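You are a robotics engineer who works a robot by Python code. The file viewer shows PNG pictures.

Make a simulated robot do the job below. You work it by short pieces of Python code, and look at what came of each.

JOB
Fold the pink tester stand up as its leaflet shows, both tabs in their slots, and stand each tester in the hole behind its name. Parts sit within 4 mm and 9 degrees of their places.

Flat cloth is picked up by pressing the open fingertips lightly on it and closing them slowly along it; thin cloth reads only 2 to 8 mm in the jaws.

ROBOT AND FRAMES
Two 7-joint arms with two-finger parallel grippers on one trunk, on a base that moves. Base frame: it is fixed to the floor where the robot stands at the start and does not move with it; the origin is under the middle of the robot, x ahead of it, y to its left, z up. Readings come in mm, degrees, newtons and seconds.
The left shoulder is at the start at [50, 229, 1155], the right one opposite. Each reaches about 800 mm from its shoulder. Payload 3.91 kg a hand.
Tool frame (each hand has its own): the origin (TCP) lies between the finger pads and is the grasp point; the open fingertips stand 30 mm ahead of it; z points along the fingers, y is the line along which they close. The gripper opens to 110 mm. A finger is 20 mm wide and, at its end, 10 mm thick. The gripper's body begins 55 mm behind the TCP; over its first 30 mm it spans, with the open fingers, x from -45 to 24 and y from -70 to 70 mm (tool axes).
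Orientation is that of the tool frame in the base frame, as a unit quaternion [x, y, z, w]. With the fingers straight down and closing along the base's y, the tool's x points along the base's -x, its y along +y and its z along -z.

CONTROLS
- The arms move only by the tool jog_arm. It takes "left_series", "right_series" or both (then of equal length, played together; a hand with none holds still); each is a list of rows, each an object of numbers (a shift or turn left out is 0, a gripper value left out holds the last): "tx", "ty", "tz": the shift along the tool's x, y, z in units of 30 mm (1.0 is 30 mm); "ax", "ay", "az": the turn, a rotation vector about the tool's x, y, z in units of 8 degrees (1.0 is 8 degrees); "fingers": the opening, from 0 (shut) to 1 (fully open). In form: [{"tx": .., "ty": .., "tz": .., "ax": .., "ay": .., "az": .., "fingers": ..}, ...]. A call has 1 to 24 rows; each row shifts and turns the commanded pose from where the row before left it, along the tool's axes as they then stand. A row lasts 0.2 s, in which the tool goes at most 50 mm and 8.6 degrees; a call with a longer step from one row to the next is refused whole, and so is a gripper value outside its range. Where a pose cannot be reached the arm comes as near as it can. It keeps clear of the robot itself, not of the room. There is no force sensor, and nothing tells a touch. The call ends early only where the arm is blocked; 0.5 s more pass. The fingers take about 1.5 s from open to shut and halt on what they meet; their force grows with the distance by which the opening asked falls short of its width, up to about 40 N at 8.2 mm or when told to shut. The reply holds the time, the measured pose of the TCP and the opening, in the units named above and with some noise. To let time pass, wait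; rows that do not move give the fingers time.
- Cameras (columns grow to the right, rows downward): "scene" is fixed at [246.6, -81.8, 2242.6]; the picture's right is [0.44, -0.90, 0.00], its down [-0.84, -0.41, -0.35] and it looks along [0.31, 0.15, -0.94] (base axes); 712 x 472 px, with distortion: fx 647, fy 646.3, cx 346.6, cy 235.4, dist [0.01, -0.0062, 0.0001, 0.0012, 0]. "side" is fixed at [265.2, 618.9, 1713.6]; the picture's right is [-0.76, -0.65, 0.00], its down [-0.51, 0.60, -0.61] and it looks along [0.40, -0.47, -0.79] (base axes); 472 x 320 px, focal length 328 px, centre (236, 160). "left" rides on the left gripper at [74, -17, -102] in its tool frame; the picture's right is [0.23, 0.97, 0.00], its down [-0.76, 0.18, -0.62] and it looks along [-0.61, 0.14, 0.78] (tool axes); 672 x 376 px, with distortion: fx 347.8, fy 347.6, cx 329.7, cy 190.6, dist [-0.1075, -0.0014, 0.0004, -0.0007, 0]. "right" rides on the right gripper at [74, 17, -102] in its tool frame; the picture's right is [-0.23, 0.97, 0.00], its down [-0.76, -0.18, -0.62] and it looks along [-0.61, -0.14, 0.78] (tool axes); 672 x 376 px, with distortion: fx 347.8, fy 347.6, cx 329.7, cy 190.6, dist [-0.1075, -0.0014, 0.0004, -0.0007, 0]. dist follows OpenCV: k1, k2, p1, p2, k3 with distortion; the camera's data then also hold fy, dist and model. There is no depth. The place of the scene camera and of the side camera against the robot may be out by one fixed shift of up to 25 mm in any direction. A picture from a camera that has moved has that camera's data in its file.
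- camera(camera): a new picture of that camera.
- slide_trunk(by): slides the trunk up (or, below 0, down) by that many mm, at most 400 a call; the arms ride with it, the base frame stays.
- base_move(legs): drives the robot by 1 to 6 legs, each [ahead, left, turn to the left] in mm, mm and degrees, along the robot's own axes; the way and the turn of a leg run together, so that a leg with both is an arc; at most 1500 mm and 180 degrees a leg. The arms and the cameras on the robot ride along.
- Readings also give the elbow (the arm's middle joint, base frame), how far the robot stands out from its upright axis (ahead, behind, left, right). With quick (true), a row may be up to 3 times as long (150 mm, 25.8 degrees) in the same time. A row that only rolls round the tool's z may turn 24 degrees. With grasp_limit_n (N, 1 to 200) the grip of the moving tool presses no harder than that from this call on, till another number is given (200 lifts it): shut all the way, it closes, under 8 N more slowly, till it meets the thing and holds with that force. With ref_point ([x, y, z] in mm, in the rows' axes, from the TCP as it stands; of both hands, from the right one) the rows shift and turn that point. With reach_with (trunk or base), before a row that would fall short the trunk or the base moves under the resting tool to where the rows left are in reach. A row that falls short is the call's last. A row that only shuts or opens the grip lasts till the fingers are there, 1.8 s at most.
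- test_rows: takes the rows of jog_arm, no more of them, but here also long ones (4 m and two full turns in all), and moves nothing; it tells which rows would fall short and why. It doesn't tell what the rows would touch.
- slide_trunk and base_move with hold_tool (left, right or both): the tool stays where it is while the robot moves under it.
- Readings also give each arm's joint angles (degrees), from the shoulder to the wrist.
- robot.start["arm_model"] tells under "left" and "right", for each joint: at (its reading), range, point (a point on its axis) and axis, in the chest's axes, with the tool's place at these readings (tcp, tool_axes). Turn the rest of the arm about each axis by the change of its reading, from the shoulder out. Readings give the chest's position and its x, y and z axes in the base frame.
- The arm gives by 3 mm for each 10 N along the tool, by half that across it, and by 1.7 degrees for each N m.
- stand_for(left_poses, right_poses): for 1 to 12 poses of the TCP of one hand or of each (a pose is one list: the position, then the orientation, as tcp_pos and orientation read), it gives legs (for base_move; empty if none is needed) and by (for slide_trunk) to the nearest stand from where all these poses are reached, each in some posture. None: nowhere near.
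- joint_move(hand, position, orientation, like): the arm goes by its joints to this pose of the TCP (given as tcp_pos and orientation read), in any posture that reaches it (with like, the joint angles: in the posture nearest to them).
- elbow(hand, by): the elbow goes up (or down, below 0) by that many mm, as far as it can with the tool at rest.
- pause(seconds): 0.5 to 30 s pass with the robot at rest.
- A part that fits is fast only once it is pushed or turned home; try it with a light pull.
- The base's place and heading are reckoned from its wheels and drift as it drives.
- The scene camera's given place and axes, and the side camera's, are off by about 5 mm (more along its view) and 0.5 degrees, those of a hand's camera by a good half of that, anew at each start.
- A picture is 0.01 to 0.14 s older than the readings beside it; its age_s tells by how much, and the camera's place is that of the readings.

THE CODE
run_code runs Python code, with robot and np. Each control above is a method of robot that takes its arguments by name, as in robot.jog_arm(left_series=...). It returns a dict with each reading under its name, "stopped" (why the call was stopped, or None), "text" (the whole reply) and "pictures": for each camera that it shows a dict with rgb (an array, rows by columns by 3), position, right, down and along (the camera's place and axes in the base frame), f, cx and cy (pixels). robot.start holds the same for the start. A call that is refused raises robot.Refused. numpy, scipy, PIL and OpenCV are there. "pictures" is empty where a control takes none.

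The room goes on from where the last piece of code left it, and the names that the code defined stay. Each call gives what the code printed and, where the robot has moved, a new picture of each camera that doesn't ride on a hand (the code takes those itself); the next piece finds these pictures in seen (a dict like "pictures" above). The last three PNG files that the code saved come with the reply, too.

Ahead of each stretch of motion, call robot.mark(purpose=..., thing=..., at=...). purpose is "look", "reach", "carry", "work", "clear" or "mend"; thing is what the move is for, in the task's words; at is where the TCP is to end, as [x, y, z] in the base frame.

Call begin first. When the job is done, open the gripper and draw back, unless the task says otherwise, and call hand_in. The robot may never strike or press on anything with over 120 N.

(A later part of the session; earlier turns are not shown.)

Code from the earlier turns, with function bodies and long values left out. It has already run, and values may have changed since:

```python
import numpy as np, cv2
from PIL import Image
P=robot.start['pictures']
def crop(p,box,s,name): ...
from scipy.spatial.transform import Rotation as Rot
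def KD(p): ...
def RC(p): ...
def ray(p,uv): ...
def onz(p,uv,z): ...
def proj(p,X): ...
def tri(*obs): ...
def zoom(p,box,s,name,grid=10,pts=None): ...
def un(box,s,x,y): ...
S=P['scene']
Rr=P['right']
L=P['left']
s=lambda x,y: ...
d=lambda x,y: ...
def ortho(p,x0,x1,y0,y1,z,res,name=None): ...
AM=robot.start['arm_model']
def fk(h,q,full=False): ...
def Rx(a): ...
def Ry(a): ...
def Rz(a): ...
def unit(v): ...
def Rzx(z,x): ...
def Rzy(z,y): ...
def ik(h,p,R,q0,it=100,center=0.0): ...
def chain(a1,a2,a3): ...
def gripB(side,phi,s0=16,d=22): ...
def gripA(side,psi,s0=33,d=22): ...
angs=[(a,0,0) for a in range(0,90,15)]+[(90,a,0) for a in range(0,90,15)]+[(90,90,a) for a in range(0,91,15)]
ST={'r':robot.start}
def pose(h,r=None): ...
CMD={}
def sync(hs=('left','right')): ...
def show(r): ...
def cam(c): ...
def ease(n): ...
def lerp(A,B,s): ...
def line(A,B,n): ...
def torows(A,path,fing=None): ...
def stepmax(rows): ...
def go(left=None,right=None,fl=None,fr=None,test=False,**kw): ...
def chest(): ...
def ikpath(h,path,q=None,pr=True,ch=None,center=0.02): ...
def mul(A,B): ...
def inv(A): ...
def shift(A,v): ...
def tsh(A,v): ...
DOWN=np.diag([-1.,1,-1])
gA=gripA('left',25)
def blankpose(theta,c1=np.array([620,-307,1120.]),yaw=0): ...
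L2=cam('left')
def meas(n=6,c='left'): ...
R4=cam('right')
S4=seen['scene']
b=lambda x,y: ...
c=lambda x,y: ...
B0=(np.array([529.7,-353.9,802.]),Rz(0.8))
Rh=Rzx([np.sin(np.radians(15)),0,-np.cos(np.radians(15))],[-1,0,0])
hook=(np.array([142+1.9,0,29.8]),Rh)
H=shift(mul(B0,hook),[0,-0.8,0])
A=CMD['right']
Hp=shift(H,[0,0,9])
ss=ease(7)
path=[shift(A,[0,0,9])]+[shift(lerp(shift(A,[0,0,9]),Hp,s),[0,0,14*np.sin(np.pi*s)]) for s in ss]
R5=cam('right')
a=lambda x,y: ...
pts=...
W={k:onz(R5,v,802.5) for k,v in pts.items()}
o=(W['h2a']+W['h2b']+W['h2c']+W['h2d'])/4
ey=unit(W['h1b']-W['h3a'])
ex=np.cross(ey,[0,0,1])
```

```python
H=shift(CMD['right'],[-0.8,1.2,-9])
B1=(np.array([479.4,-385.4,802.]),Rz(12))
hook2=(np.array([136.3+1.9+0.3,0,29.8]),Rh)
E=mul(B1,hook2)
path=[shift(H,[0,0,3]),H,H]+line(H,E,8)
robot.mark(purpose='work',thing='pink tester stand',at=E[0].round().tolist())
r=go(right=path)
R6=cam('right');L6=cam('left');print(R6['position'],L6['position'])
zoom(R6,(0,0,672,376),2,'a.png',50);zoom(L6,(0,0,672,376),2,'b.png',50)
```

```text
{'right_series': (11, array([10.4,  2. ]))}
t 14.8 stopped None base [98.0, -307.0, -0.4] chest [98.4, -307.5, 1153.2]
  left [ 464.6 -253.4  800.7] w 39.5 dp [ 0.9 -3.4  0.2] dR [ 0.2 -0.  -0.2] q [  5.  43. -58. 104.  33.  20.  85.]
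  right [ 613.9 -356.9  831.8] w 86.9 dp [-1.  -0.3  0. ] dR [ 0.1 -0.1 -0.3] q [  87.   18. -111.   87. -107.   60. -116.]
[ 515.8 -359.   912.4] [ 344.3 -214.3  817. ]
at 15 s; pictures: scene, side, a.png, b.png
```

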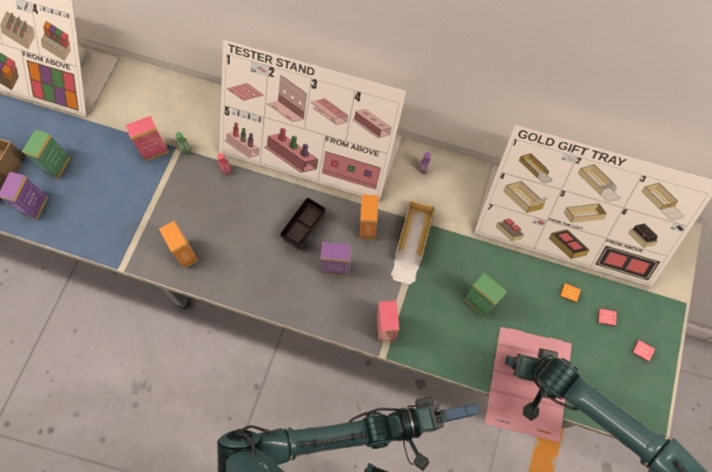

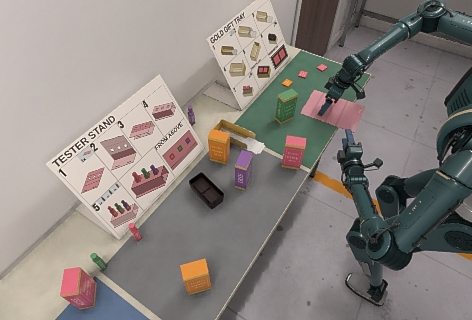

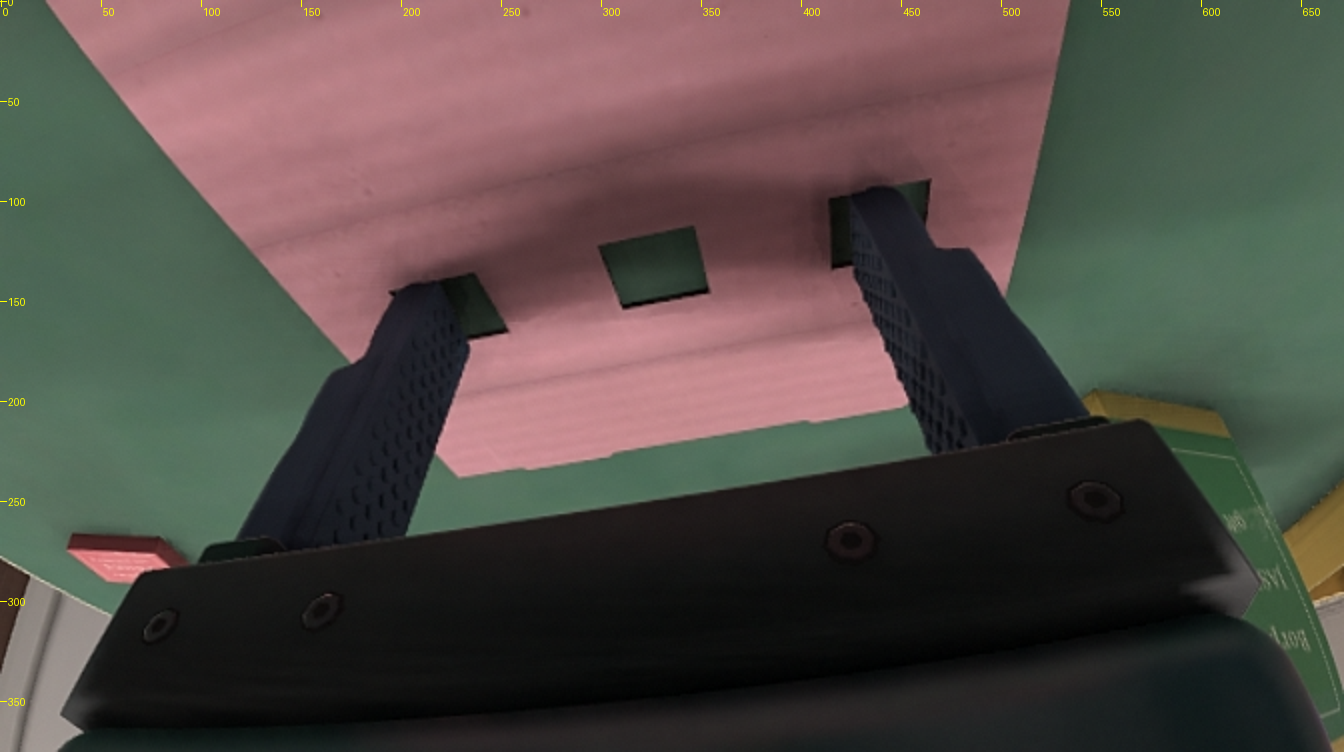

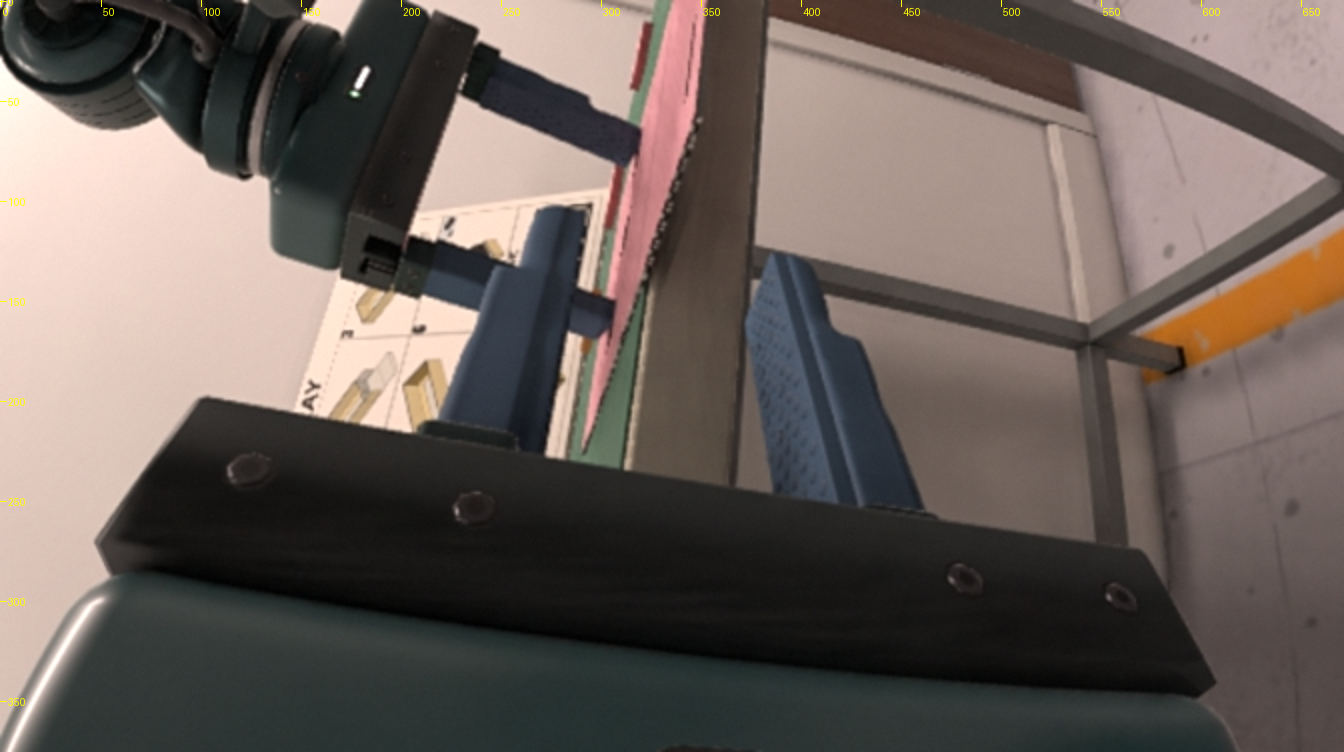

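```python
def tile(items,name,s=10,hw=(44,56)):
    from PIL import ImageDraw
    ims=[]
    for p,(u,v) in items:
        box=(u,v,u+hw[0],v+hw[1])
        im=np.array(Image.fromarray(p['rgb']).crop(box).resize((hw[0]*s,hw[1]*s),Image.BICUBIC)).astype(float)
        im=(255*(im/255)**0.6).astype(np.uint8);ims.append(im)
    rows=[np.hstack(ims[i:i+2]) for i in range(0,len(ims),2)]
    Image.fromarray(np.vstack(rows)).save(name)
tile([(L,(180,80)),(L,(430,135)),(L2,(260,95)),(L2,(362,118))],'a.png')
tile([(Rr,(175,135)),(Rr,(445,82)),(R4,(210,130)),(R4,(400,88))],'b.png')
zoom(L6,(270,0,400,250),4,'c.png',20)
```

```text
at 15 s; pictures: a.png, b.png, c.png
```

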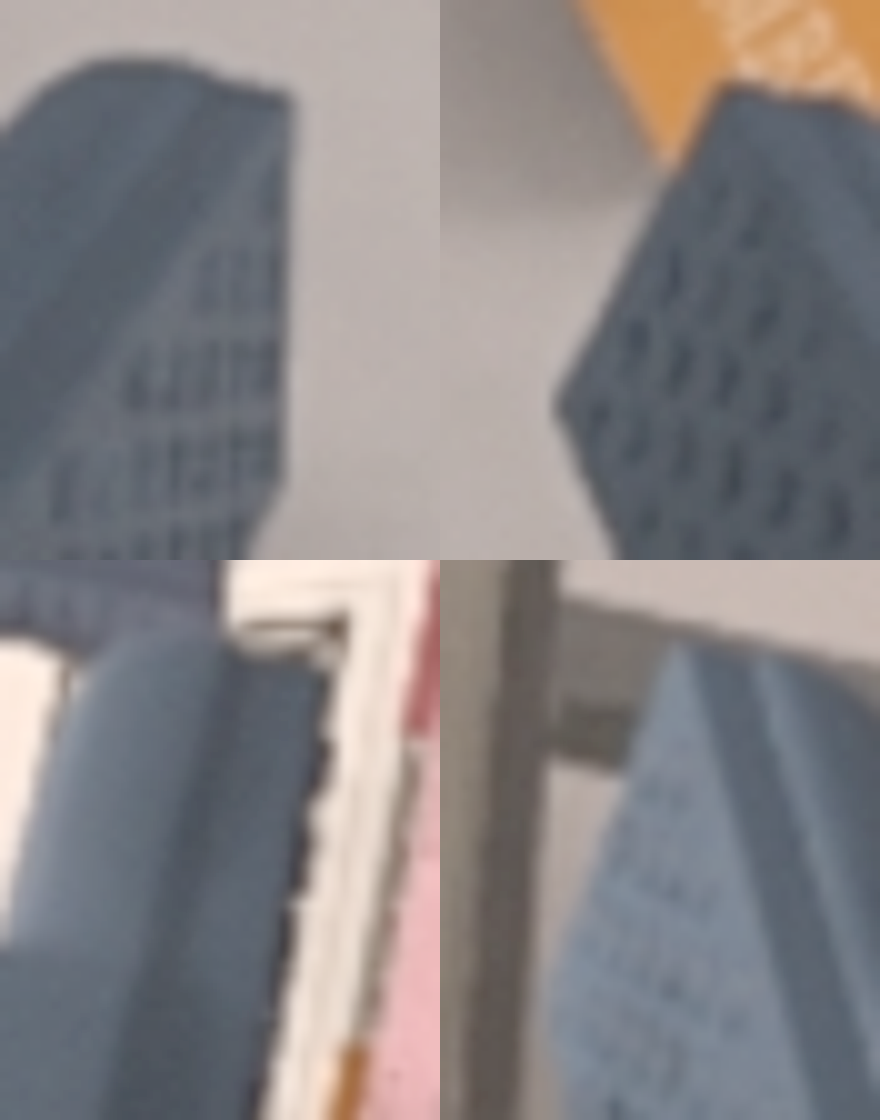

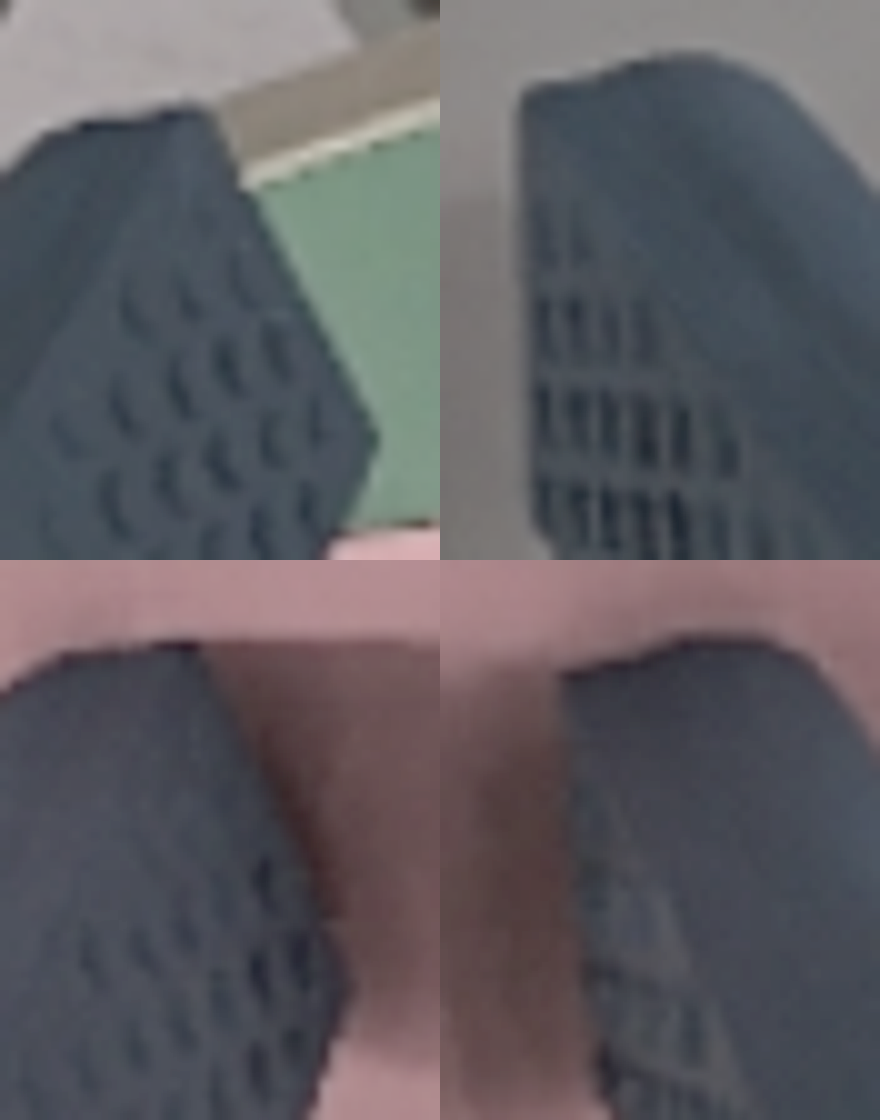

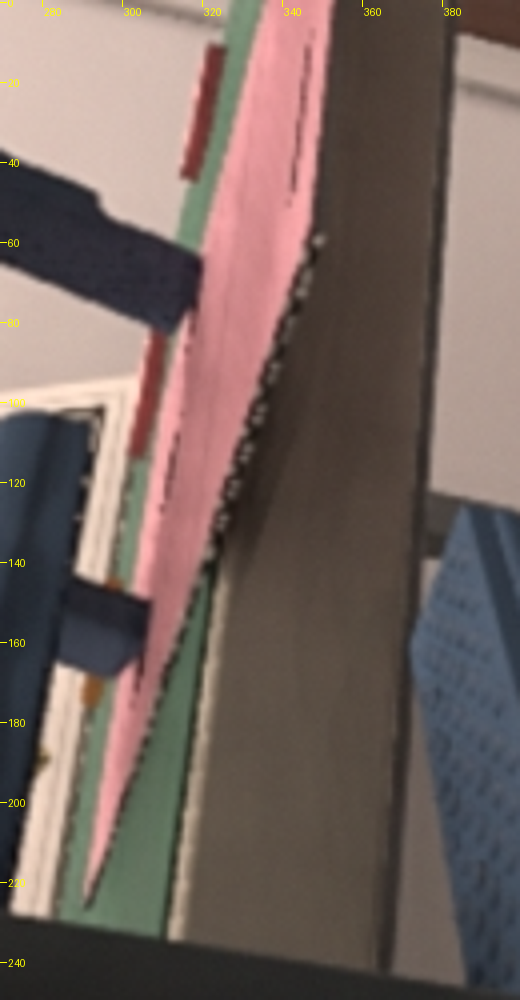

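```python
from scipy.optimize import least_squares
# nominal mounts from the start data
def mount0(h):
    m=AM[h];Rt=Rot.from_quat(robot.start[h+'_orientation']).as_matrix();p=P[h]
    Rc=Rot.from_matrix(RC(p).T).as_matrix()
    return np.array([74,17 if h=='right' else -17,-102.]),Rt.T@Rc
for h in('left','right'): print(mount0(h)[1].T.round(4).tolist())
def campose(p): return np.array(p['position'],float),Rot.from_matrix(RC(p).T).as_matrix()
def mkcam(p,T):
    q=dict(p);q['position']=T[0];q['right'],q['down'],q['along']=T[1].T;return q
for h,ps,rs in (('left',[L6],[ST['r']]),('right',[R6],[ST['r']])):
    T=mul(inv(pose(h)),campose(ps[0]));print(T[0],T[1].T.round(4).tolist())
t=lambda o,x,y:(o[0]+(x%440)/10-.5,o[1]+(y%560)/10-.5)
fo={'left':[((10,-55,30),t((180,80),296,94)),((-10,-55,30),t((180,80),285,490)),((10,55,30),t((430,135),722,80)),((-10,55,30),t((430,135),552,402)),((10,-19.75,30),t((260,95),330,675)),((10,19.75,30),t((362,118),680,643)),((-10,19.75,30),t((362,118),545,985))],
 'right':[((10,-55,30),t((175,135),202,98)),((-10,-55,30),t((175,135),381,436)),((10,55,30),t((445,82),519,92)),((-10,55,30),t((445,82),530,520)),((10,-38.45,30),t((210,130),197,641)),((-10,-38.45,30),t((210,130),353,988)),((10,38.45,30),t((400,88),557,675))]}
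M0={};MC={}
for h in fo:
    sg=1 if h=='right' else -1
    al=unit([-0.6070,-sg*0.1417,0.7820]);rt=np.array([-sg*0.2282,0.9736,0]);rt=unit(rt-al*(rt@al))
    M0[h]=(np.array([74,17*sg,-102.]),np.array([rt,np.cross(al,rt),al]).T)
    def res(x):
        T=(M0[h][0]+x[:3],Rot.from_rotvec(np.radians(x[3:6])).as_matrix()@M0[h][1])
        X=np.array([[a[0]*x[6]/10,a[1],a[2]] for a,b in fo[h]])
        return np.r_[(proj(mkcam(P[h],T),X)-np.array([b for a,b in fo[h]])).ravel()/0.4,x[:3]/2.5,x[3:6]/0.3,(x[6]-10)/0.5]
    so=least_squares(res,np.r_[np.zeros(6),10]);x=so.x
    print(h,x.round(2).tolist(),(res(x)[:14]*0.4).round(1))
    MC[h]=(M0[h][0]+x[:3],Rot.from_rotvec(np.radians(x[3:6])).as_matrix()@M0[h][1])
def toolof(p,h): return mul(campose(p),inv(M0[h]))
def fix(p,h): return mkcam(p,mul(toolof(p,h),MC[h]))
print(toolof(L6,'left')[0],toolof(R6,'right')[0])
zoom(R6,(180,70,480,250),4.5,'a.png',20)
```

```text
[[0.2266, 0.974, 0.0021], [-0.7614, 0.1785, -0.6232], [-0.6074, 0.1396, 0.782]]
[[-0.2279, 0.9737, 0.0005], [-0.7614, -0.1779, -0.6234], [-0.6069, -0.1425, 0.7819]]
[  72.8  -16.2 -103.5] [[0.2281, 0.9736, 0.0009], [-0.7597, 0.1786, -0.6253], [-0.6089, 0.142, 0.7804]]
[  72.1   17.9 -103. ] [[-0.2263, 0.9741, 0.0023], [-0.7621, -0.1756, -0.6232], [-0.6066, -0.1428, 0.782]]
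left [-0.6, -2.17, -1.95, 0.05, -0.16, 0.02, 9.29] [-0.2  0.1 -0.3 -0.2  0.3 -0.2  0.5 -0.   1.4  0.1 -1.2 -0.2 -0.5  0.4]
right [-2.46, 2.96, 3.28, 0.17, 0.0, -0.31, 9.55] [-0.3  0.2 -0.1  0.6  0.1  0.5 -0.  -0.6 -0.  -0.8  0.6 -0.  -0.3  0.1]
[ 464.8 -251.2  799.9] [ 615.3 -355.8  833.2]
at 15 s; pictures: a.png
```

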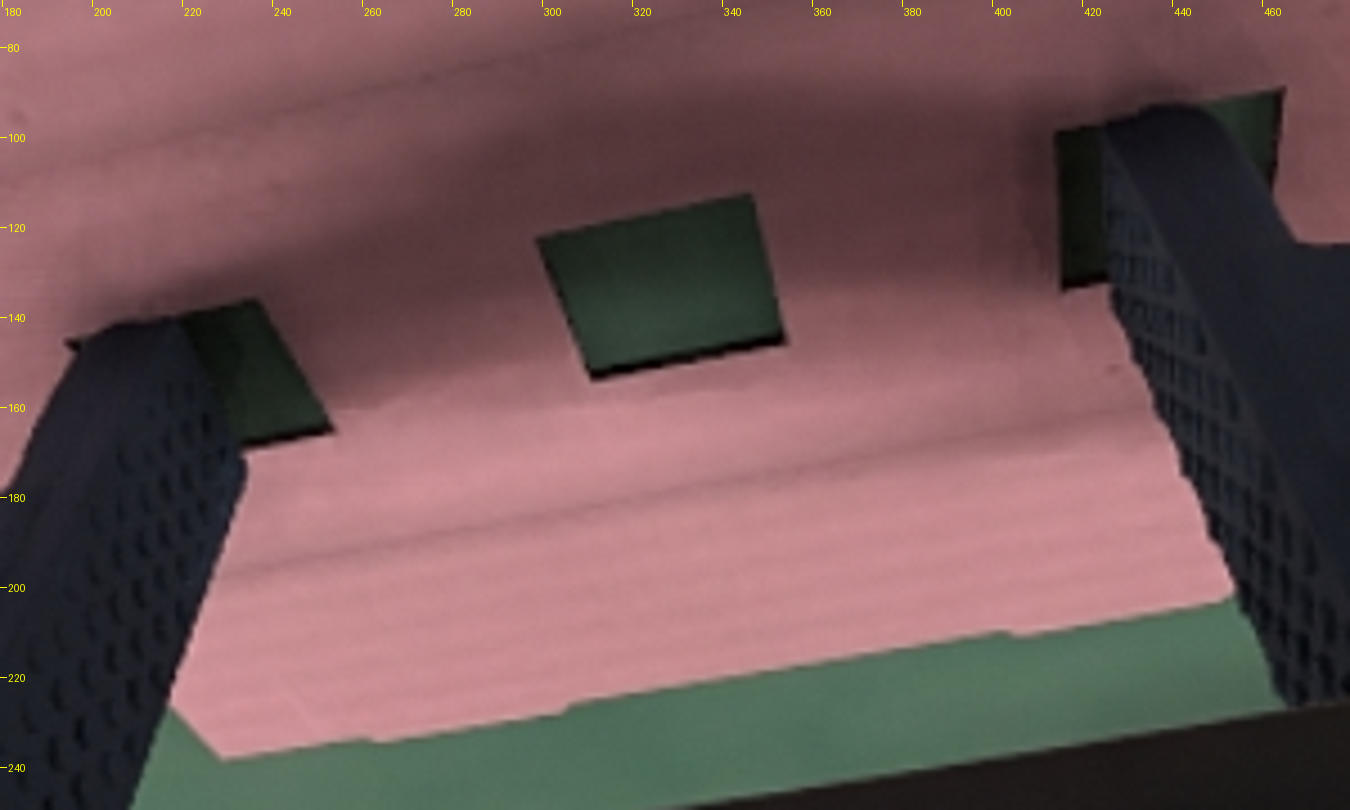

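```python
def calib(zp,hw=9.5):
  for h in fo:
    def res(x):
        T=(M0[h][0]+x[:3],Rot.from_rotvec(np.radians(x[3:6])).as_matrix()@M0[h][1])
        X=np.array([[a[0]*hw/10,a[1],zp] for a,b in fo[h]])
        return np.r_[(proj(mkcam(P[h],T),X)-np.array([b for a,b in fo[h]])).ravel()/0.5,x[:3]/2.5,x[3:6]/0.3]
    x=least_squares(res,np.zeros(6)).x
    print(h,x.round(2).tolist(),(res(x)[:14]*0.5).round(1))
    MC[h]=(M0[h][0]+x[:3],Rot.from_rotvec(np.radians(x[3:6])).as_matrix()@M0[h][1])
calib(28.7)
a=lambda x,y:un((180,70),4.5,x,y)
F6=fix(R6,'right');Tr=toolof(R6,'right');zc=Tr[0][2]-31.6+0.8
print('card z',zc)
pts=dict(h3a=a(63,341),h3b=a(259,296),h3c=a(339,434),h2a=a(535,238),h2b=a(752,192),h2c=a(789,345),h2d=a(591,383),h1a=a(1054,131),h1b=a(1286,86),h1d=a(1060,293),FR=a(221,760),L1=(1069/2,2),L2=(1008/2,295/2),R1=(48/2,2),R2=(350/2,362/2))
W={k:onz(F6,v,zc) for k,v in pts.items()}
o=(W['h2a']+W['h2b']+W['h2c']+W['h2d'])/4;ey=unit(W['h1b']-W['h3a']);ex=np.cross(ey,[0,0,1])
print(o,np.degrees(np.arctan2(ex[1],ex[0])),o-146.5*ex)
for k,v in W.items(): print(k,v,np.array([(v-o)@ex,(v-o)@ey]))
B1m=(o-146.5*ex,np.array([ex,ey,[0,0,1]]).T)
FL6=fix(L6,'left');c=lambda x,y:un((270,0),4,x,y)
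for nm,X,uv in (('NL',[0,80,0],c(313,230)),('FL',[217,80,0],c(88,908)),('slotin',[13.7,60,0],c(291,205))):
    Xw=B1m[0]+B1m[1]@X;oo,v=ray(FL6,uv);tt=(Xw-oo)@v
    print(nm,Xw,proj(FL6,Xw),np.array(uv),'ray pt - model',oo+tt*v-Xw)
```

```text
left [-0.22, -2.12, -3.17, 0.06, -0.28, 0.04] [-0.1 -0.2 -0.2  0.3  0.4 -0.5  0.2  0.3  1.4 -0.2 -1.1 -0.5 -0.7  0.8]
right [-2.49, 2.87, 1.97, 0.14, 0.01, -0.31] [-0.2  0.3 -0.1  0.6  0.2  0.6 -0.  -0.8  0.  -0.7  0.5 -0.1 -0.3  0.2]
card z 802.4313291355272
[ 623.9 -351.8  802.4] 12.036870387437816 [ 480.6 -382.4  802.4]
h3a [ 625.9 -411.   802.4] [-10.4 -58.3]
h3b [ 621.4 -390.6  802.4] [-10.5 -37.4]
h3c [ 641.9 -386.6  802.4] [ 10.3 -37.8]
h2a [ 616.  -363.9  802.4] [-10.2 -10.1]
h2b [ 611.7 -344.   802.4] [-10.3  10.2]
h2c [ 631.8 -339.7  802.4] [10.3 10.2]
h2d [ 636.  -359.8  802.4] [ 10.2 -10.3]
h1a [ 606.  -317.3  802.4] [-10.3  37.5]
h1b [ 601.6 -297.2  802.4] [-10.4  58.1]
h1d [ 626.1 -313.2  802.4] [10.2 37.4]
FR [ 709.5 -415.9  802.4] [ 70.4 -80.5]
L1 [ 566.  -282.6  802.4] [-42.2  79.8]
L2 [ 636.8 -267.1  802.4] [30.3 80.2]
R1 [ 555.1 -447.8  802.4] [-87.3 -79.5]
R2 [ 649.8 -428.2  802.4] [  9.5 -80.1]
NL [ 463.9 -304.1  802.4] [[346.5  51.5]] [347.8  57. ] ray pt - model [ 1.1  1.7 -1. ]
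FL [ 676.1 -258.9  802.4] [[290.9 225.9]] [291.5 226.5] ray pt - model [ 0.   0.5 -0.7]
slotin [ 481.5 -320.9  802.4] [[342.4  44.7]] [342.2  50.8] ray pt - model [ 1.6  2.2 -0.5]
at 15 s; pictures: none, as the robot has not moved
```

```python
Tl=toolof(L6,'left')
tgt=mul(shift(B1m,[1.1,1.7,-1.0]),gA)
GA=(CMD['left'][0]+tgt[0]-Tl[0],CMD['left'][1])
print(GA[0],np.degrees(Rot.from_matrix(tgt[1]@Tl[1].T).as_rotvec()))
oo,v=ray(FL6,c(214,562));n=B1m[1][:,1];tt=((B1m[0]+80*n-oo)@n)/(v@n);print('table edge at X',(oo+tt*v-B1m[0])@B1m[1][:,0])
A=CMD['left'];A1=(A[0]+[0,0,GA[0][2]-A[0][2]],A[1])
pl=[A1]+line(A1,GA,6)
Ar=CMD['right'];U=(Ar[0]+[-30,-25,120],Rz(12)@DOWN)
pr_=[shift(Ar,[1.5,0,8])]+line(shift(Ar,[1.5,0,8]),U,6)
robot.mark(purpose='reach',thing='pink tester stand',at=GA[0].round().tolist())
r=go(pl,pr_,fl=[0.36,0.3,0.25,0.2,0.2,0.2,0.2])
r=go([GA],fl=0.0)
R7=cam('right');L7=cam('left')
zoom(R7,(0,0,672,376),2,'a.png',50);zoom(L7,(0,0,672,376),2,'b.png',50)
```

```text
[ 491.4 -288.   802. ] [-0.2  0.   0. ]
table edge at X 66.36516941613836
{'left_series': (7, array([11.3,  0. ])), 'right_series': (7, array([28.6,  3.6]))}
t 16.7 stopped None base [98.0, -307.0, -0.4] chest [99.1, -307.8, 1154.7]
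  left [ 492.4 -290.6  801.7] w 22.0 dp [ 1.  -2.6 -0.3] dR [ 0.2 -0.  -0.2] q [ 10.  36. -59. 100.  33.  16.  84.]
  right [ 583.7 -382.   950.4] w 86.9 dp [-1.2 -0.4 -1.4] dR [-0.1  0.1  0.2] q [  98.   23. -104.   89.  -82.   80. -128.]
{'left_series': (1, array([0., 0.]))}
t 17.2 stopped None base [98.0, -307.0, -0.4] chest [98.9, -307.9, 1154.7]
  left [ 492.4 -290.6  801.9] w 1.4 dp [ 1.  -2.6 -0.1] dR [ 0.  -0.1 -0.2] q [ 10.  36. -59. 100.  33.  16.  84.]
  right [ 583.8 -382.   950.3] w 86.9 dp [-1.1 -0.4 -1.5] dR [-0.1  0.1  0.2] q [  98.   23. -104.   89.  -82.   80. -128.]
at 17 s; pictures: scene, side, a.png, b.png
```

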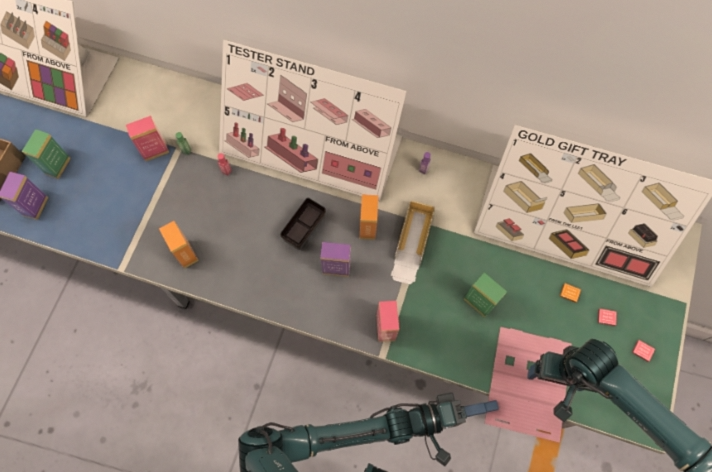

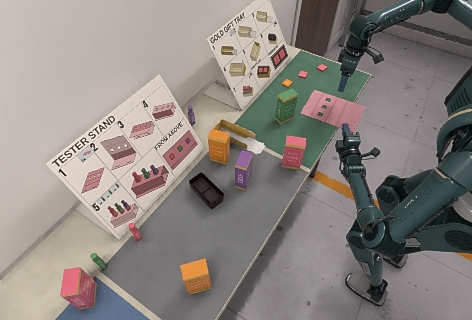

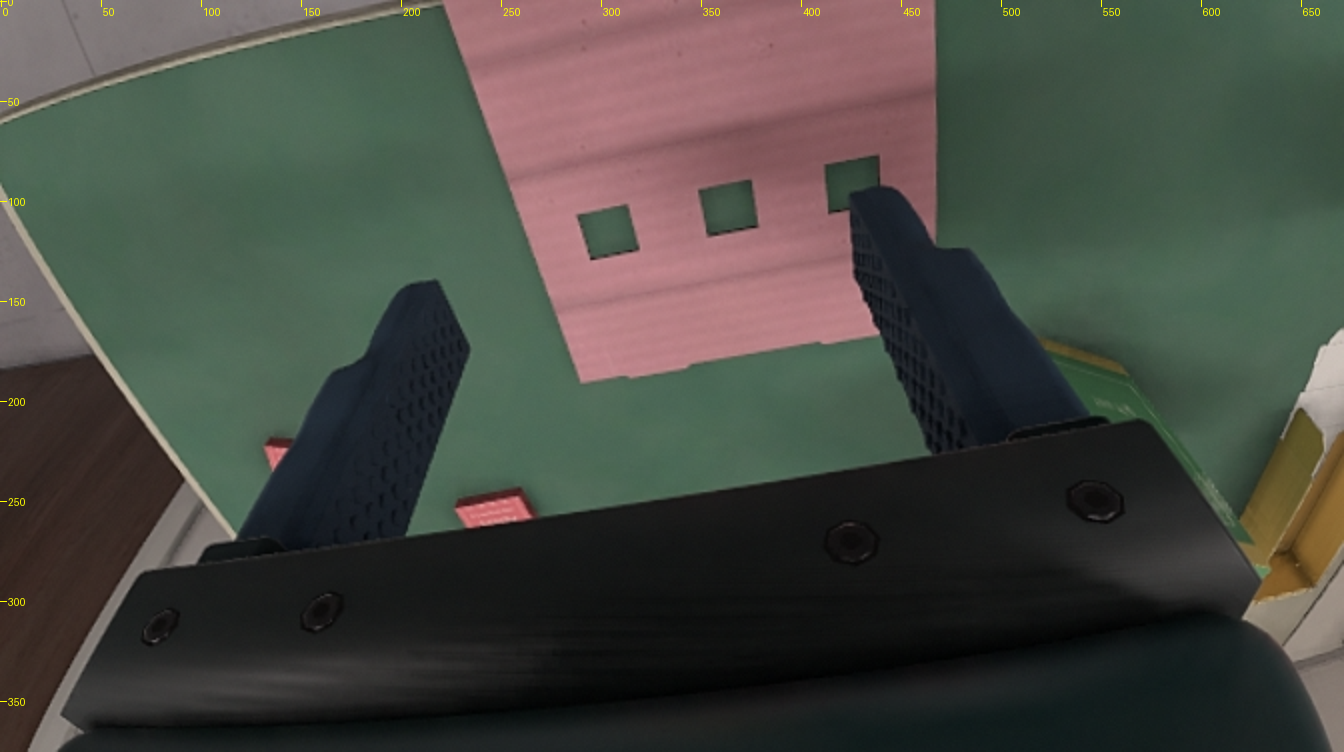

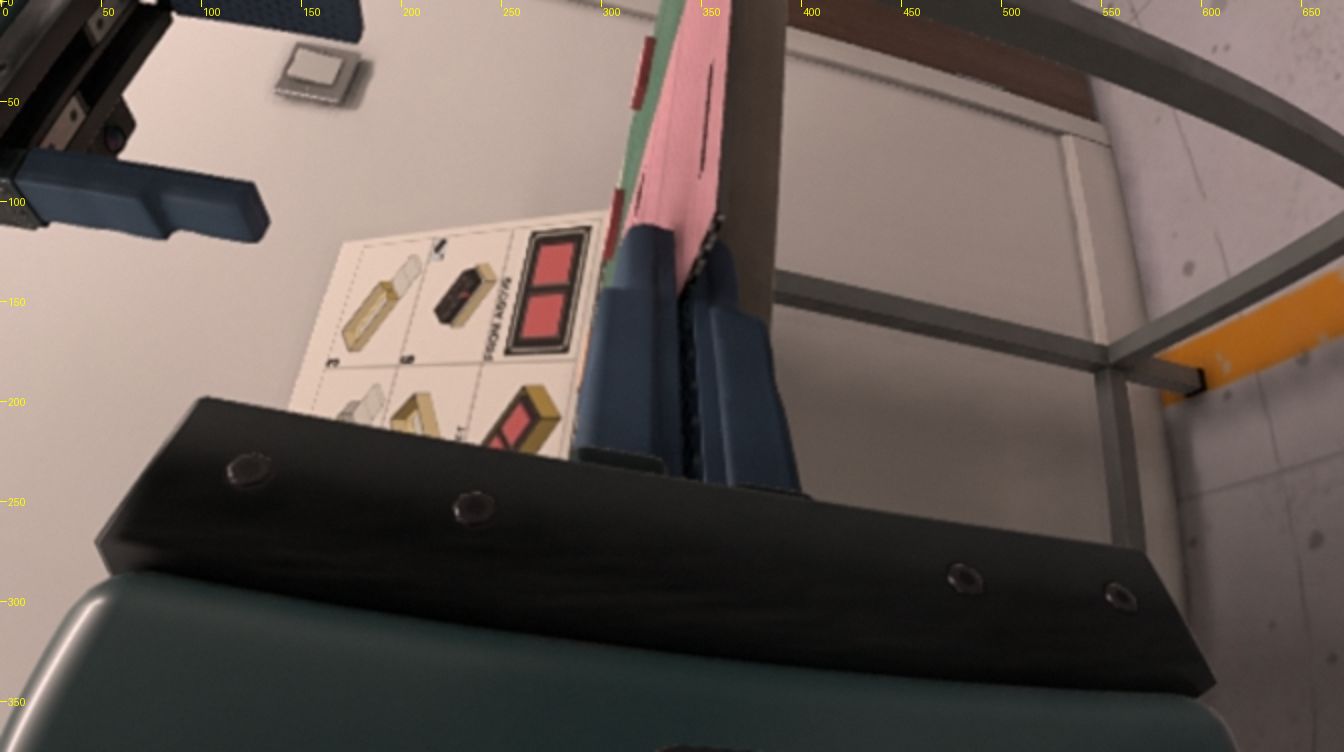

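```python
def rect(p,T,x0,x1,y0,y1,res=0.25,z=0):
    xs=np.arange(x0,x1,res);ys=np.arange(y0,y1,res)
    G=np.stack(np.meshgrid(xs,ys,indexing='ij'),-1).reshape(-1,2);G=np.c_[G,np.full(len(G),z)]@T[1].T+T[0]
    uv=proj(p,G).astype(np.float32).reshape(len(xs),len(ys),2)
    return cv2.remap(p['rgb'],uv[...,0],uv[...,1],cv2.INTER_CUBIC),xs,ys
F7=fix(R7,'right')
im,xs,ys=rect(F7,B1m,50,225,-90,90)
Image.fromarray(im[::-1,::-1]).save('a.png')
def edges(prof,xs,thr):
    i=np.where((prof[:-1]-thr)*(prof[1:]-thr)<0)[0]
    return [round(float(xs[k]+(thr-prof[k])/(prof[k+1]-prof[k])*(xs[1]-xs[0])),1) for k in i]
rg=im[...,0].astype(float)-im[...,1]
for y in(-48,-20,0,20,40): print('Y',y,edges(rg[:,abs(ys-y)<3].mean(1),xs,15))
for x in(90,120,146,200): print('X',x,edges(rg[abs(xs-x)<3].mean(0),ys,15))
from scipy.ndimage import gaussian_filter1d as gf
def creases(im,xs,ys,sel):
    pr=im[...,0].astype(float)[:,sel].mean(1);d=gf(pr,2)-gf(pr,24)
    out=[]
    for c0 in(74,116,176):
        m=abs(xs-c0)<6
        if m.sum()<40: continue
        w=np.maximum(0,-d[m]-0.4*(-d[m]).max());out.append(round(float((xs[m]*w).sum()/w.sum()),1))
    return out
print(creases(im,xs,ys,(ys>-75)&(ys<-60)),creases(im,xs,ys,(abs(ys)>14)&(abs(ys)<34)))
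print(toolof(L7,'left')[0],toolof(R7,'right')[0])
zoom(L7,(300,10,390,180),7,'b.png',10)
```

```text
Y -48 [59.6, 136.8, 156.7, 219.1]
Y -20 [66.4, 217.2]
Y 0 [70.9, 136.9, 156.8, 217.2]
Y 20 [75.2, 217.3]
Y 40 [79.2, 137.3, 156.9, 219.3]
X 90 [-79.0, 79.8]
X 120 [-79.1, 79.5]
X 146 [-79.3, -57.3, -37.4, -9.8, 10.2, 37.6, 57.9, 79.6]
X 200 [-79.6, 50.1]
[75.3, 117.1, 176.4] [74.0, 117.6, 177.4]
[ 492.5 -288.9  800.8] [ 585.5 -380.4  950.6]
at 17 s; pictures: a.png, b.png
```

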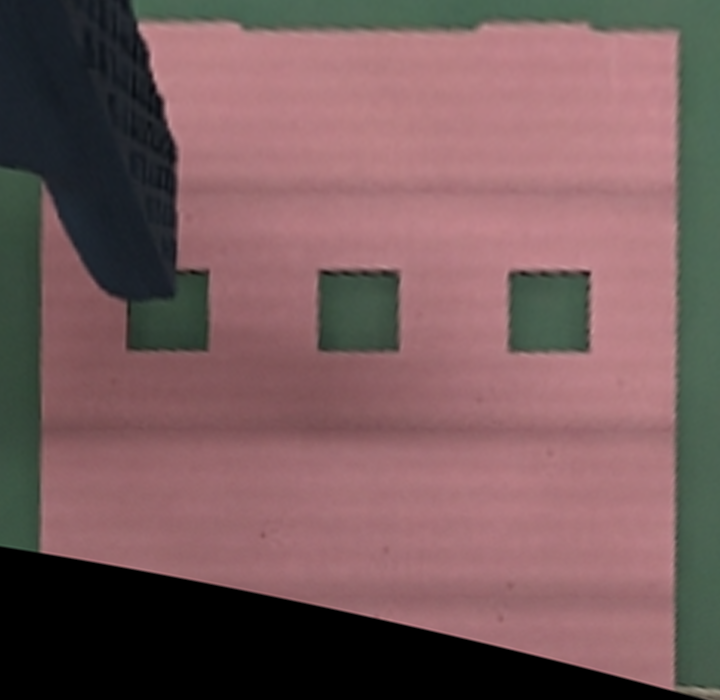

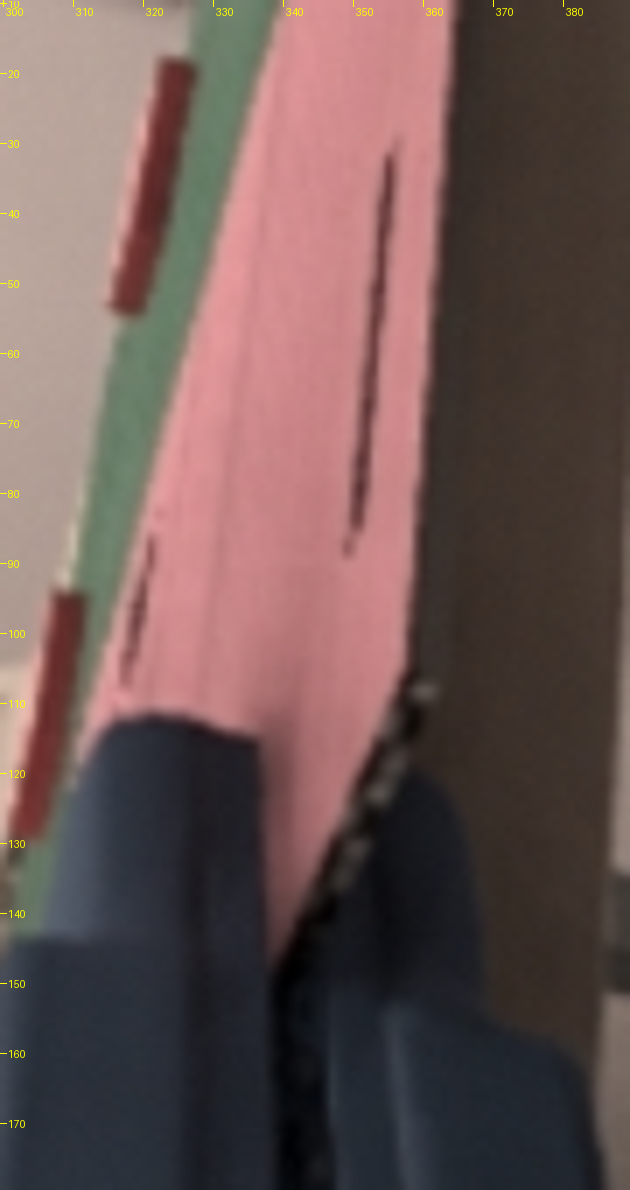

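```python
C1,LB,LT,LF=74.2,42.5,60.,40.5
FL7=fix(L7,'left');Tl=toolof(L7,'left');c=lambda x,y:un((300,10),7,x,y)
Bm=mul(Tl,inv(gA))
for nm,X,uv in (('NL',[0,79.8,.7],c(408,664)),('slot near',[13.7,60,.7],c(348,559)),('slot far',[13.7,28,.7],c(395,142)),('near edge',[0,45,.7],c(457,0))):
    Xw=Bm[0]+Bm[1]@X;oo,v=ray(FL7,uv);tt=(Xw-oo)@v
    print(nm,proj(FL7,Xw),np.array(uv),'ray pt - model (blank axes)',(oo+tt*v-Xw)@Bm[1])
print('B1m in Bm',mul(inv(Bm),B1m)[0])
gB=gripB('right',25,s0=16,d=22)
def Bpose(Bk,an):
    return mul(mul(Bk,chain(*an)),gB)
c1=np.array([620,-307,1120.])
for th in(60,75):
    Bk=blankpose(th,c1)
    pre=tsh(Bpose(Bk,(0,0,0)),[0,0,-55])
    print(th,pre[0],mul(Bk,gA)[0])
    cc,C=chest()
    q,e,er=ik('right',C.T@(pre[0]-cc),C.T@pre[1],[45,25,-30,80,-60,60,140],60,0.02);print(q,e,er)
    path=[Bpose(blankpose(th*(1-a/90),c1),(a,0,0)) for a in range(0,90,15)]+[Bpose(blankpose(0,c1),an) for an in angs[6:]]
    ikpath('right',path,q,pr=3)
```

```text
NL [[356.3 107.2]] [357.8 104.4] ray pt - model (blank axes) [-0.7 -0.7 -0.2]
slot near [[349.6  89.3]] [349.2  89.4] ray pt - model (blank axes) [0.  0.  0.1]
slot far [[354.8  33. ]] [355.9  29.8] ray pt - model (blank axes) [-1.1 -0.8 -0.1]
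near edge [[362.   33.5]] [364.8   9.5] ray pt - model (blank axes) [-6.6 -4.6  1.1]
B1m in Bm [-1.2 -1.8  1.9]
60 [ 665.9 -444.1 1199.6] [ 597.7 -219.7 1081.4]
[ 49.2  28.5 -21.1  82.5 -43.6  54.2 145.9] 5.889689031409741e-08 1.2573931631713625e-08
0 [ 55.  24. -27.  81. -46.  49. 147.] 0.0 0.0 elbow [ 391. -657. 1003.]
3 [ 53.  23. -24.  83. -43.  53. 132.] 0.0 0.0 elbow [ 388. -654.  997.]
6 [ 51.  22. -21.  86. -42.  58. 119.] 0.0 0.0 elbow [ 384. -650.  988.]
9 [ 51.  18. -16.  84. -45.  80.  80.] 0.0 0.0 elbow [ 389. -628.  982.]
12 [ 52.  18. -17.  84. -53.  96.  39.] 0.0 0.0 elbow [ 392. -630.  987.]
15 [ 56.  22. -20.  89. -65.  97.   2.] 0.0 0.0 elbow [ 399. -649. 1010.]
18 [ 55.  27. -20. 101. -79.  89. -32.] 0.0 0.0 elbow [ 386. -673. 1009.]
75 [ 643.8 -444.1 1208.7] [ 608.5 -219.7 1076.9]
[ 47.7  25.6 -16.5  83.3 -43.4  60.3 132.6] 2.835541178551089e-08 5.886591230640077e-09
0 [ 52.  22. -22.  83. -46.  54. 134.] 0.0 0.0 elbow [ 389. -646.  991.]
3 [ 52.  22. -21.  85. -44.  56. 127.] 0.0 0.0 elbow [ 387. -646.  989.]
6 [ 51.  22. -20.  86. -43.  59. 120.] 0.0 0.0 elbow [ 385. -646.  986.]
9 [ 50.  17. -15.  84. -46.  81.  81.] 0.0 0.0 elbow [ 389. -625.  980.]
12 [ 52.  18. -16.  84. -54.  96.  40.] 0.0 0.0 elbow [ 392. -628.  986.]
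15 [ 56.  22. -19.  89. -65.  98.   2.] 0.0 0.0 elbow [ 399. -647. 1009.]
18 [ 55.  27. -20. 101. -79.  89. -31.] 0.0 0.0 elbow [ 387. -671. 1008.]
at 17 s; pictures: none, as the robot has not moved
```

```python
c1=np.array([620,-307,1120.]);TH=65
Bk=blankpose(TH,c1)
pre=tsh(Bpose(Bk,(0,0,0)),[0,0,-60])
cc,C=chest()
qs=np.array(ST['r']['right_joint angles'])
qe,e,er=ik('right',C.T@(pre[0]-cc),C.T@pre[1],[55,25,-30,80,-60,60,140],60,0.0);print(qe,e,er)
def wfk(h,q):
    p,R=fk(h,q);return (C@p+cc,C@R)
def jpath(h,qs,qe,A,B,ss):
    a=wfk(h,qs);b=wfk(h,qe);out=[]
    for s in ss:
        p,R=wfk(h,qs+(qe-qs)*s)
        dp=(A[0]-a[0])*(1-s)+(B[0]-b[0])*s
        dr=Rot.from_matrix(A[1]@a[1].T).as_rotvec()*(1-s)+Rot.from_matrix(B[1]@b[1].T).as_rotvec()*s
        out.append((p+dp,Rot.from_rotvec(dr).as_matrix()@R))
    return out
ss=np.r_[0.5*ease(9),0.5+0.5*ease(11)]
rp=jpath('right',qs,qe,CMD['right'],pre,ss)
rp=[shift(T,np.array([0,-70,10])*np.sin(np.pi*s)) for T,s in zip(rp,ss)]
for T,s in zip(rp,ss): print(round(s,2),T[0],'z',T[1][:,2],'cam',tsh(T,[74,17,-102])[0])
r=go(right=rp,test=True)
```

```text
[ 47.8  26.6 -17.2  82.8 -45.3  57.6 142.4] 8.719426545100627e-08 1.4262865040694798e-08
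0.02 [ 582.4 -377.3  954.5] z [-0.  0. -1.] cam [ 508.4 -372.8 1057.8]
0.07 [ 577.3 -368.5  962. ] z [-0.   0.1 -1. ] cam [ 510.2 -357.4 1069.4]
0.14 [ 570.7 -357.3  977.1] z [-0.1  0.3 -1. ] cam [ 521.5 -339.7 1093.1]
0.21 [ 566.  -348.7  997.3] z [-0.1  0.4 -0.9] cam [ 544.3 -331.8 1121.4]
0.29 [ 564.1 -343.3 1020.5] z [-0.2  0.5 -0.8] cam [ 574.9 -336.9 1147. ]
0.36 [ 565.2 -340.9 1045.8] z [-0.2  0.7 -0.7] cam [ 608.8 -353.7 1164.5]
0.43 [ 569.2 -341.4 1070.3] z [-0.2  0.8 -0.6] cam [ 638.6 -377.2 1170.6]
0.48 [ 573.1 -343.1 1086. ] z [-0.2  0.8 -0.5] cam [ 654.7 -394.5 1169. ]
0.5 [ 575.2 -344.2 1092.9] z [-0.2  0.8 -0.5] cam [ 660.7 -402.4 1166.9]
0.52 [ 577.  -345.2 1098.2] z [-0.2  0.9 -0.5] cam [ 664.9 -408.4 1164.9]
0.55 [ 581.3 -347.9 1109.8] z [-0.2  0.9 -0.4] cam [ 672.5 -421.7 1158.8]
0.6 [ 589.  -353.3 1127.2] z [-0.2  0.9 -0.3] cam [ 679.2 -440.9 1146.4]
0.66 [ 598.5 -361.  1144.4] z [-0.1  1.  -0.2] cam [ 679.2 -458.4 1131.2]
0.72 [ 608.8 -370.7 1159.9] z [-0.1  1.  -0.1] cam [ 672.4 -471.9 1116.5]
0.78 [ 619.7 -382.4 1173.2] z [-0.  1.  0.] cam [ 660.  -481.7 1104.8]
0.84 [ 630.6 -396.4 1184.2] z [0.  1.  0.1] cam [ 643.9 -488.8 1097.8]
0.9 [ 641.2 -412.8 1192.7] z [0.1 1.  0.2] cam [ 626.2 -494.8 1096.7]
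0.95 [ 650.4 -430.3 1198.3] z [0.1 0.9 0.3] cam [ 609.8 -501.4 1100.9]
0.98 [ 655.7 -442.8 1200.6] z [0.2 0.9 0.4] cam [ 600.  -506.9 1106. ]
1.0 [ 657.9 -448.6 1201.4] z [0.2 0.9 0.4] cam [ 596.  -509.8 1108.7]
{'right_series': (20, array([25.4, 24. ]))}
every row is in reach
at 17 s; pictures: scene, side
```

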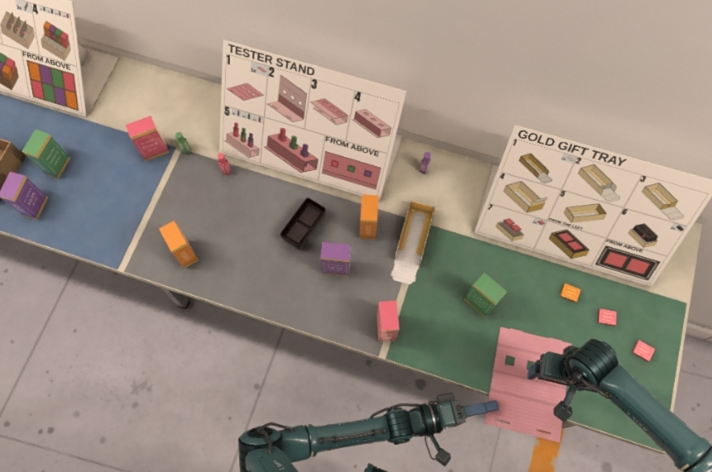

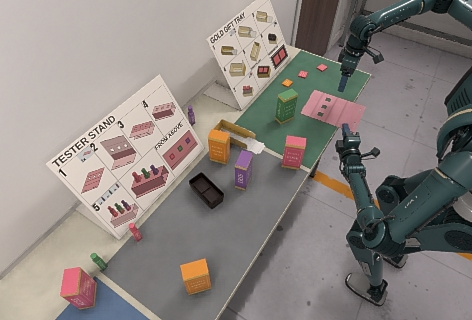

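```python
A=CMD['right']
ss=np.r_[0.5*ease(11),0.5+0.5*ease(14)]
rp=jpath('right',qs,qe,A,pre,ss)
rp=[(A[0]+(pre[0]-A[0])*s+np.array([0,-85,15])*np.sin(np.pi*s),T[1]) for T,s in zip(rp,ss)]
Al=CMD['left']
Bnow=mul(Al,inv(gA))
Bmid=(Bnow[0]+[10,0,70],Rz(10)@Ry(-12))
Lm=mul(Bmid,gA)
lp=line(Al,Lm,11)
ikpath('right',rp,pr=4,center=0)
robot.mark(purpose='carry',thing='pink tester stand',at=Lm[0].round().tolist())
r=go(lp,rp[:11],fr=0.4,quick=True)
L8=cam('left');zoom(L8,(0,0,672,376),2,'a.png',50)
```

```text
0 [  98.   24. -103.   89.  -81.   80. -125.] 0.0 0.0 elbow [ 436. -648. 1191.]
4 [ 98.  40. -96.  84. -60.  78. -89.] 0.0 0.0 elbow [ 394. -724. 1186.]
8 [ 98.  47. -96.  71. -31.  82. -41.] 0.0 0.0 elbow [ 372. -750. 1183.]
12 [ 97.  48. -98.  68. -21.  82. -19.] 0.0 0.0 elbow [ 369. -754. 1181.]
16 [  97.   49. -101.   68.    0.   77.   25.] 0.0 0.0 elbow [ 364. -759. 1178.]
20 [  97.   50. -104.   76.   22.   65.   66.] 0.0 0.0 elbow [ 360. -763. 1176.]
24 [  96.   50. -104.   83.   40.   55.   88.] 0.0 0.0 elbow [ 362. -762. 1172.]
{'left_series': (11, array([9. , 1.4])), 'right_series': (11, array([25.2, 18.5]))}
t 19.9 stopped None base [98.0, -307.0, -0.4] chest [99.8, -308.9, 1150.9]
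  left [ 506.1 -291.4  877.8] w 0.9 dp [ 2.1 -2.9 -0.4] dR [-0.2 -0.1 -0.2] q [ 13.  39. -56. 109.  31.  11.  80.]
  right [ 620.7 -499.2 1090.6] w 43.9 dp [-0.7  0.9 -1. ] dR [ 0.1  0.4 -0.3] q [ 98.  48. -97.  70. -25.  82. -28.]
at 20 s; pictures: scene, side, a.png
```

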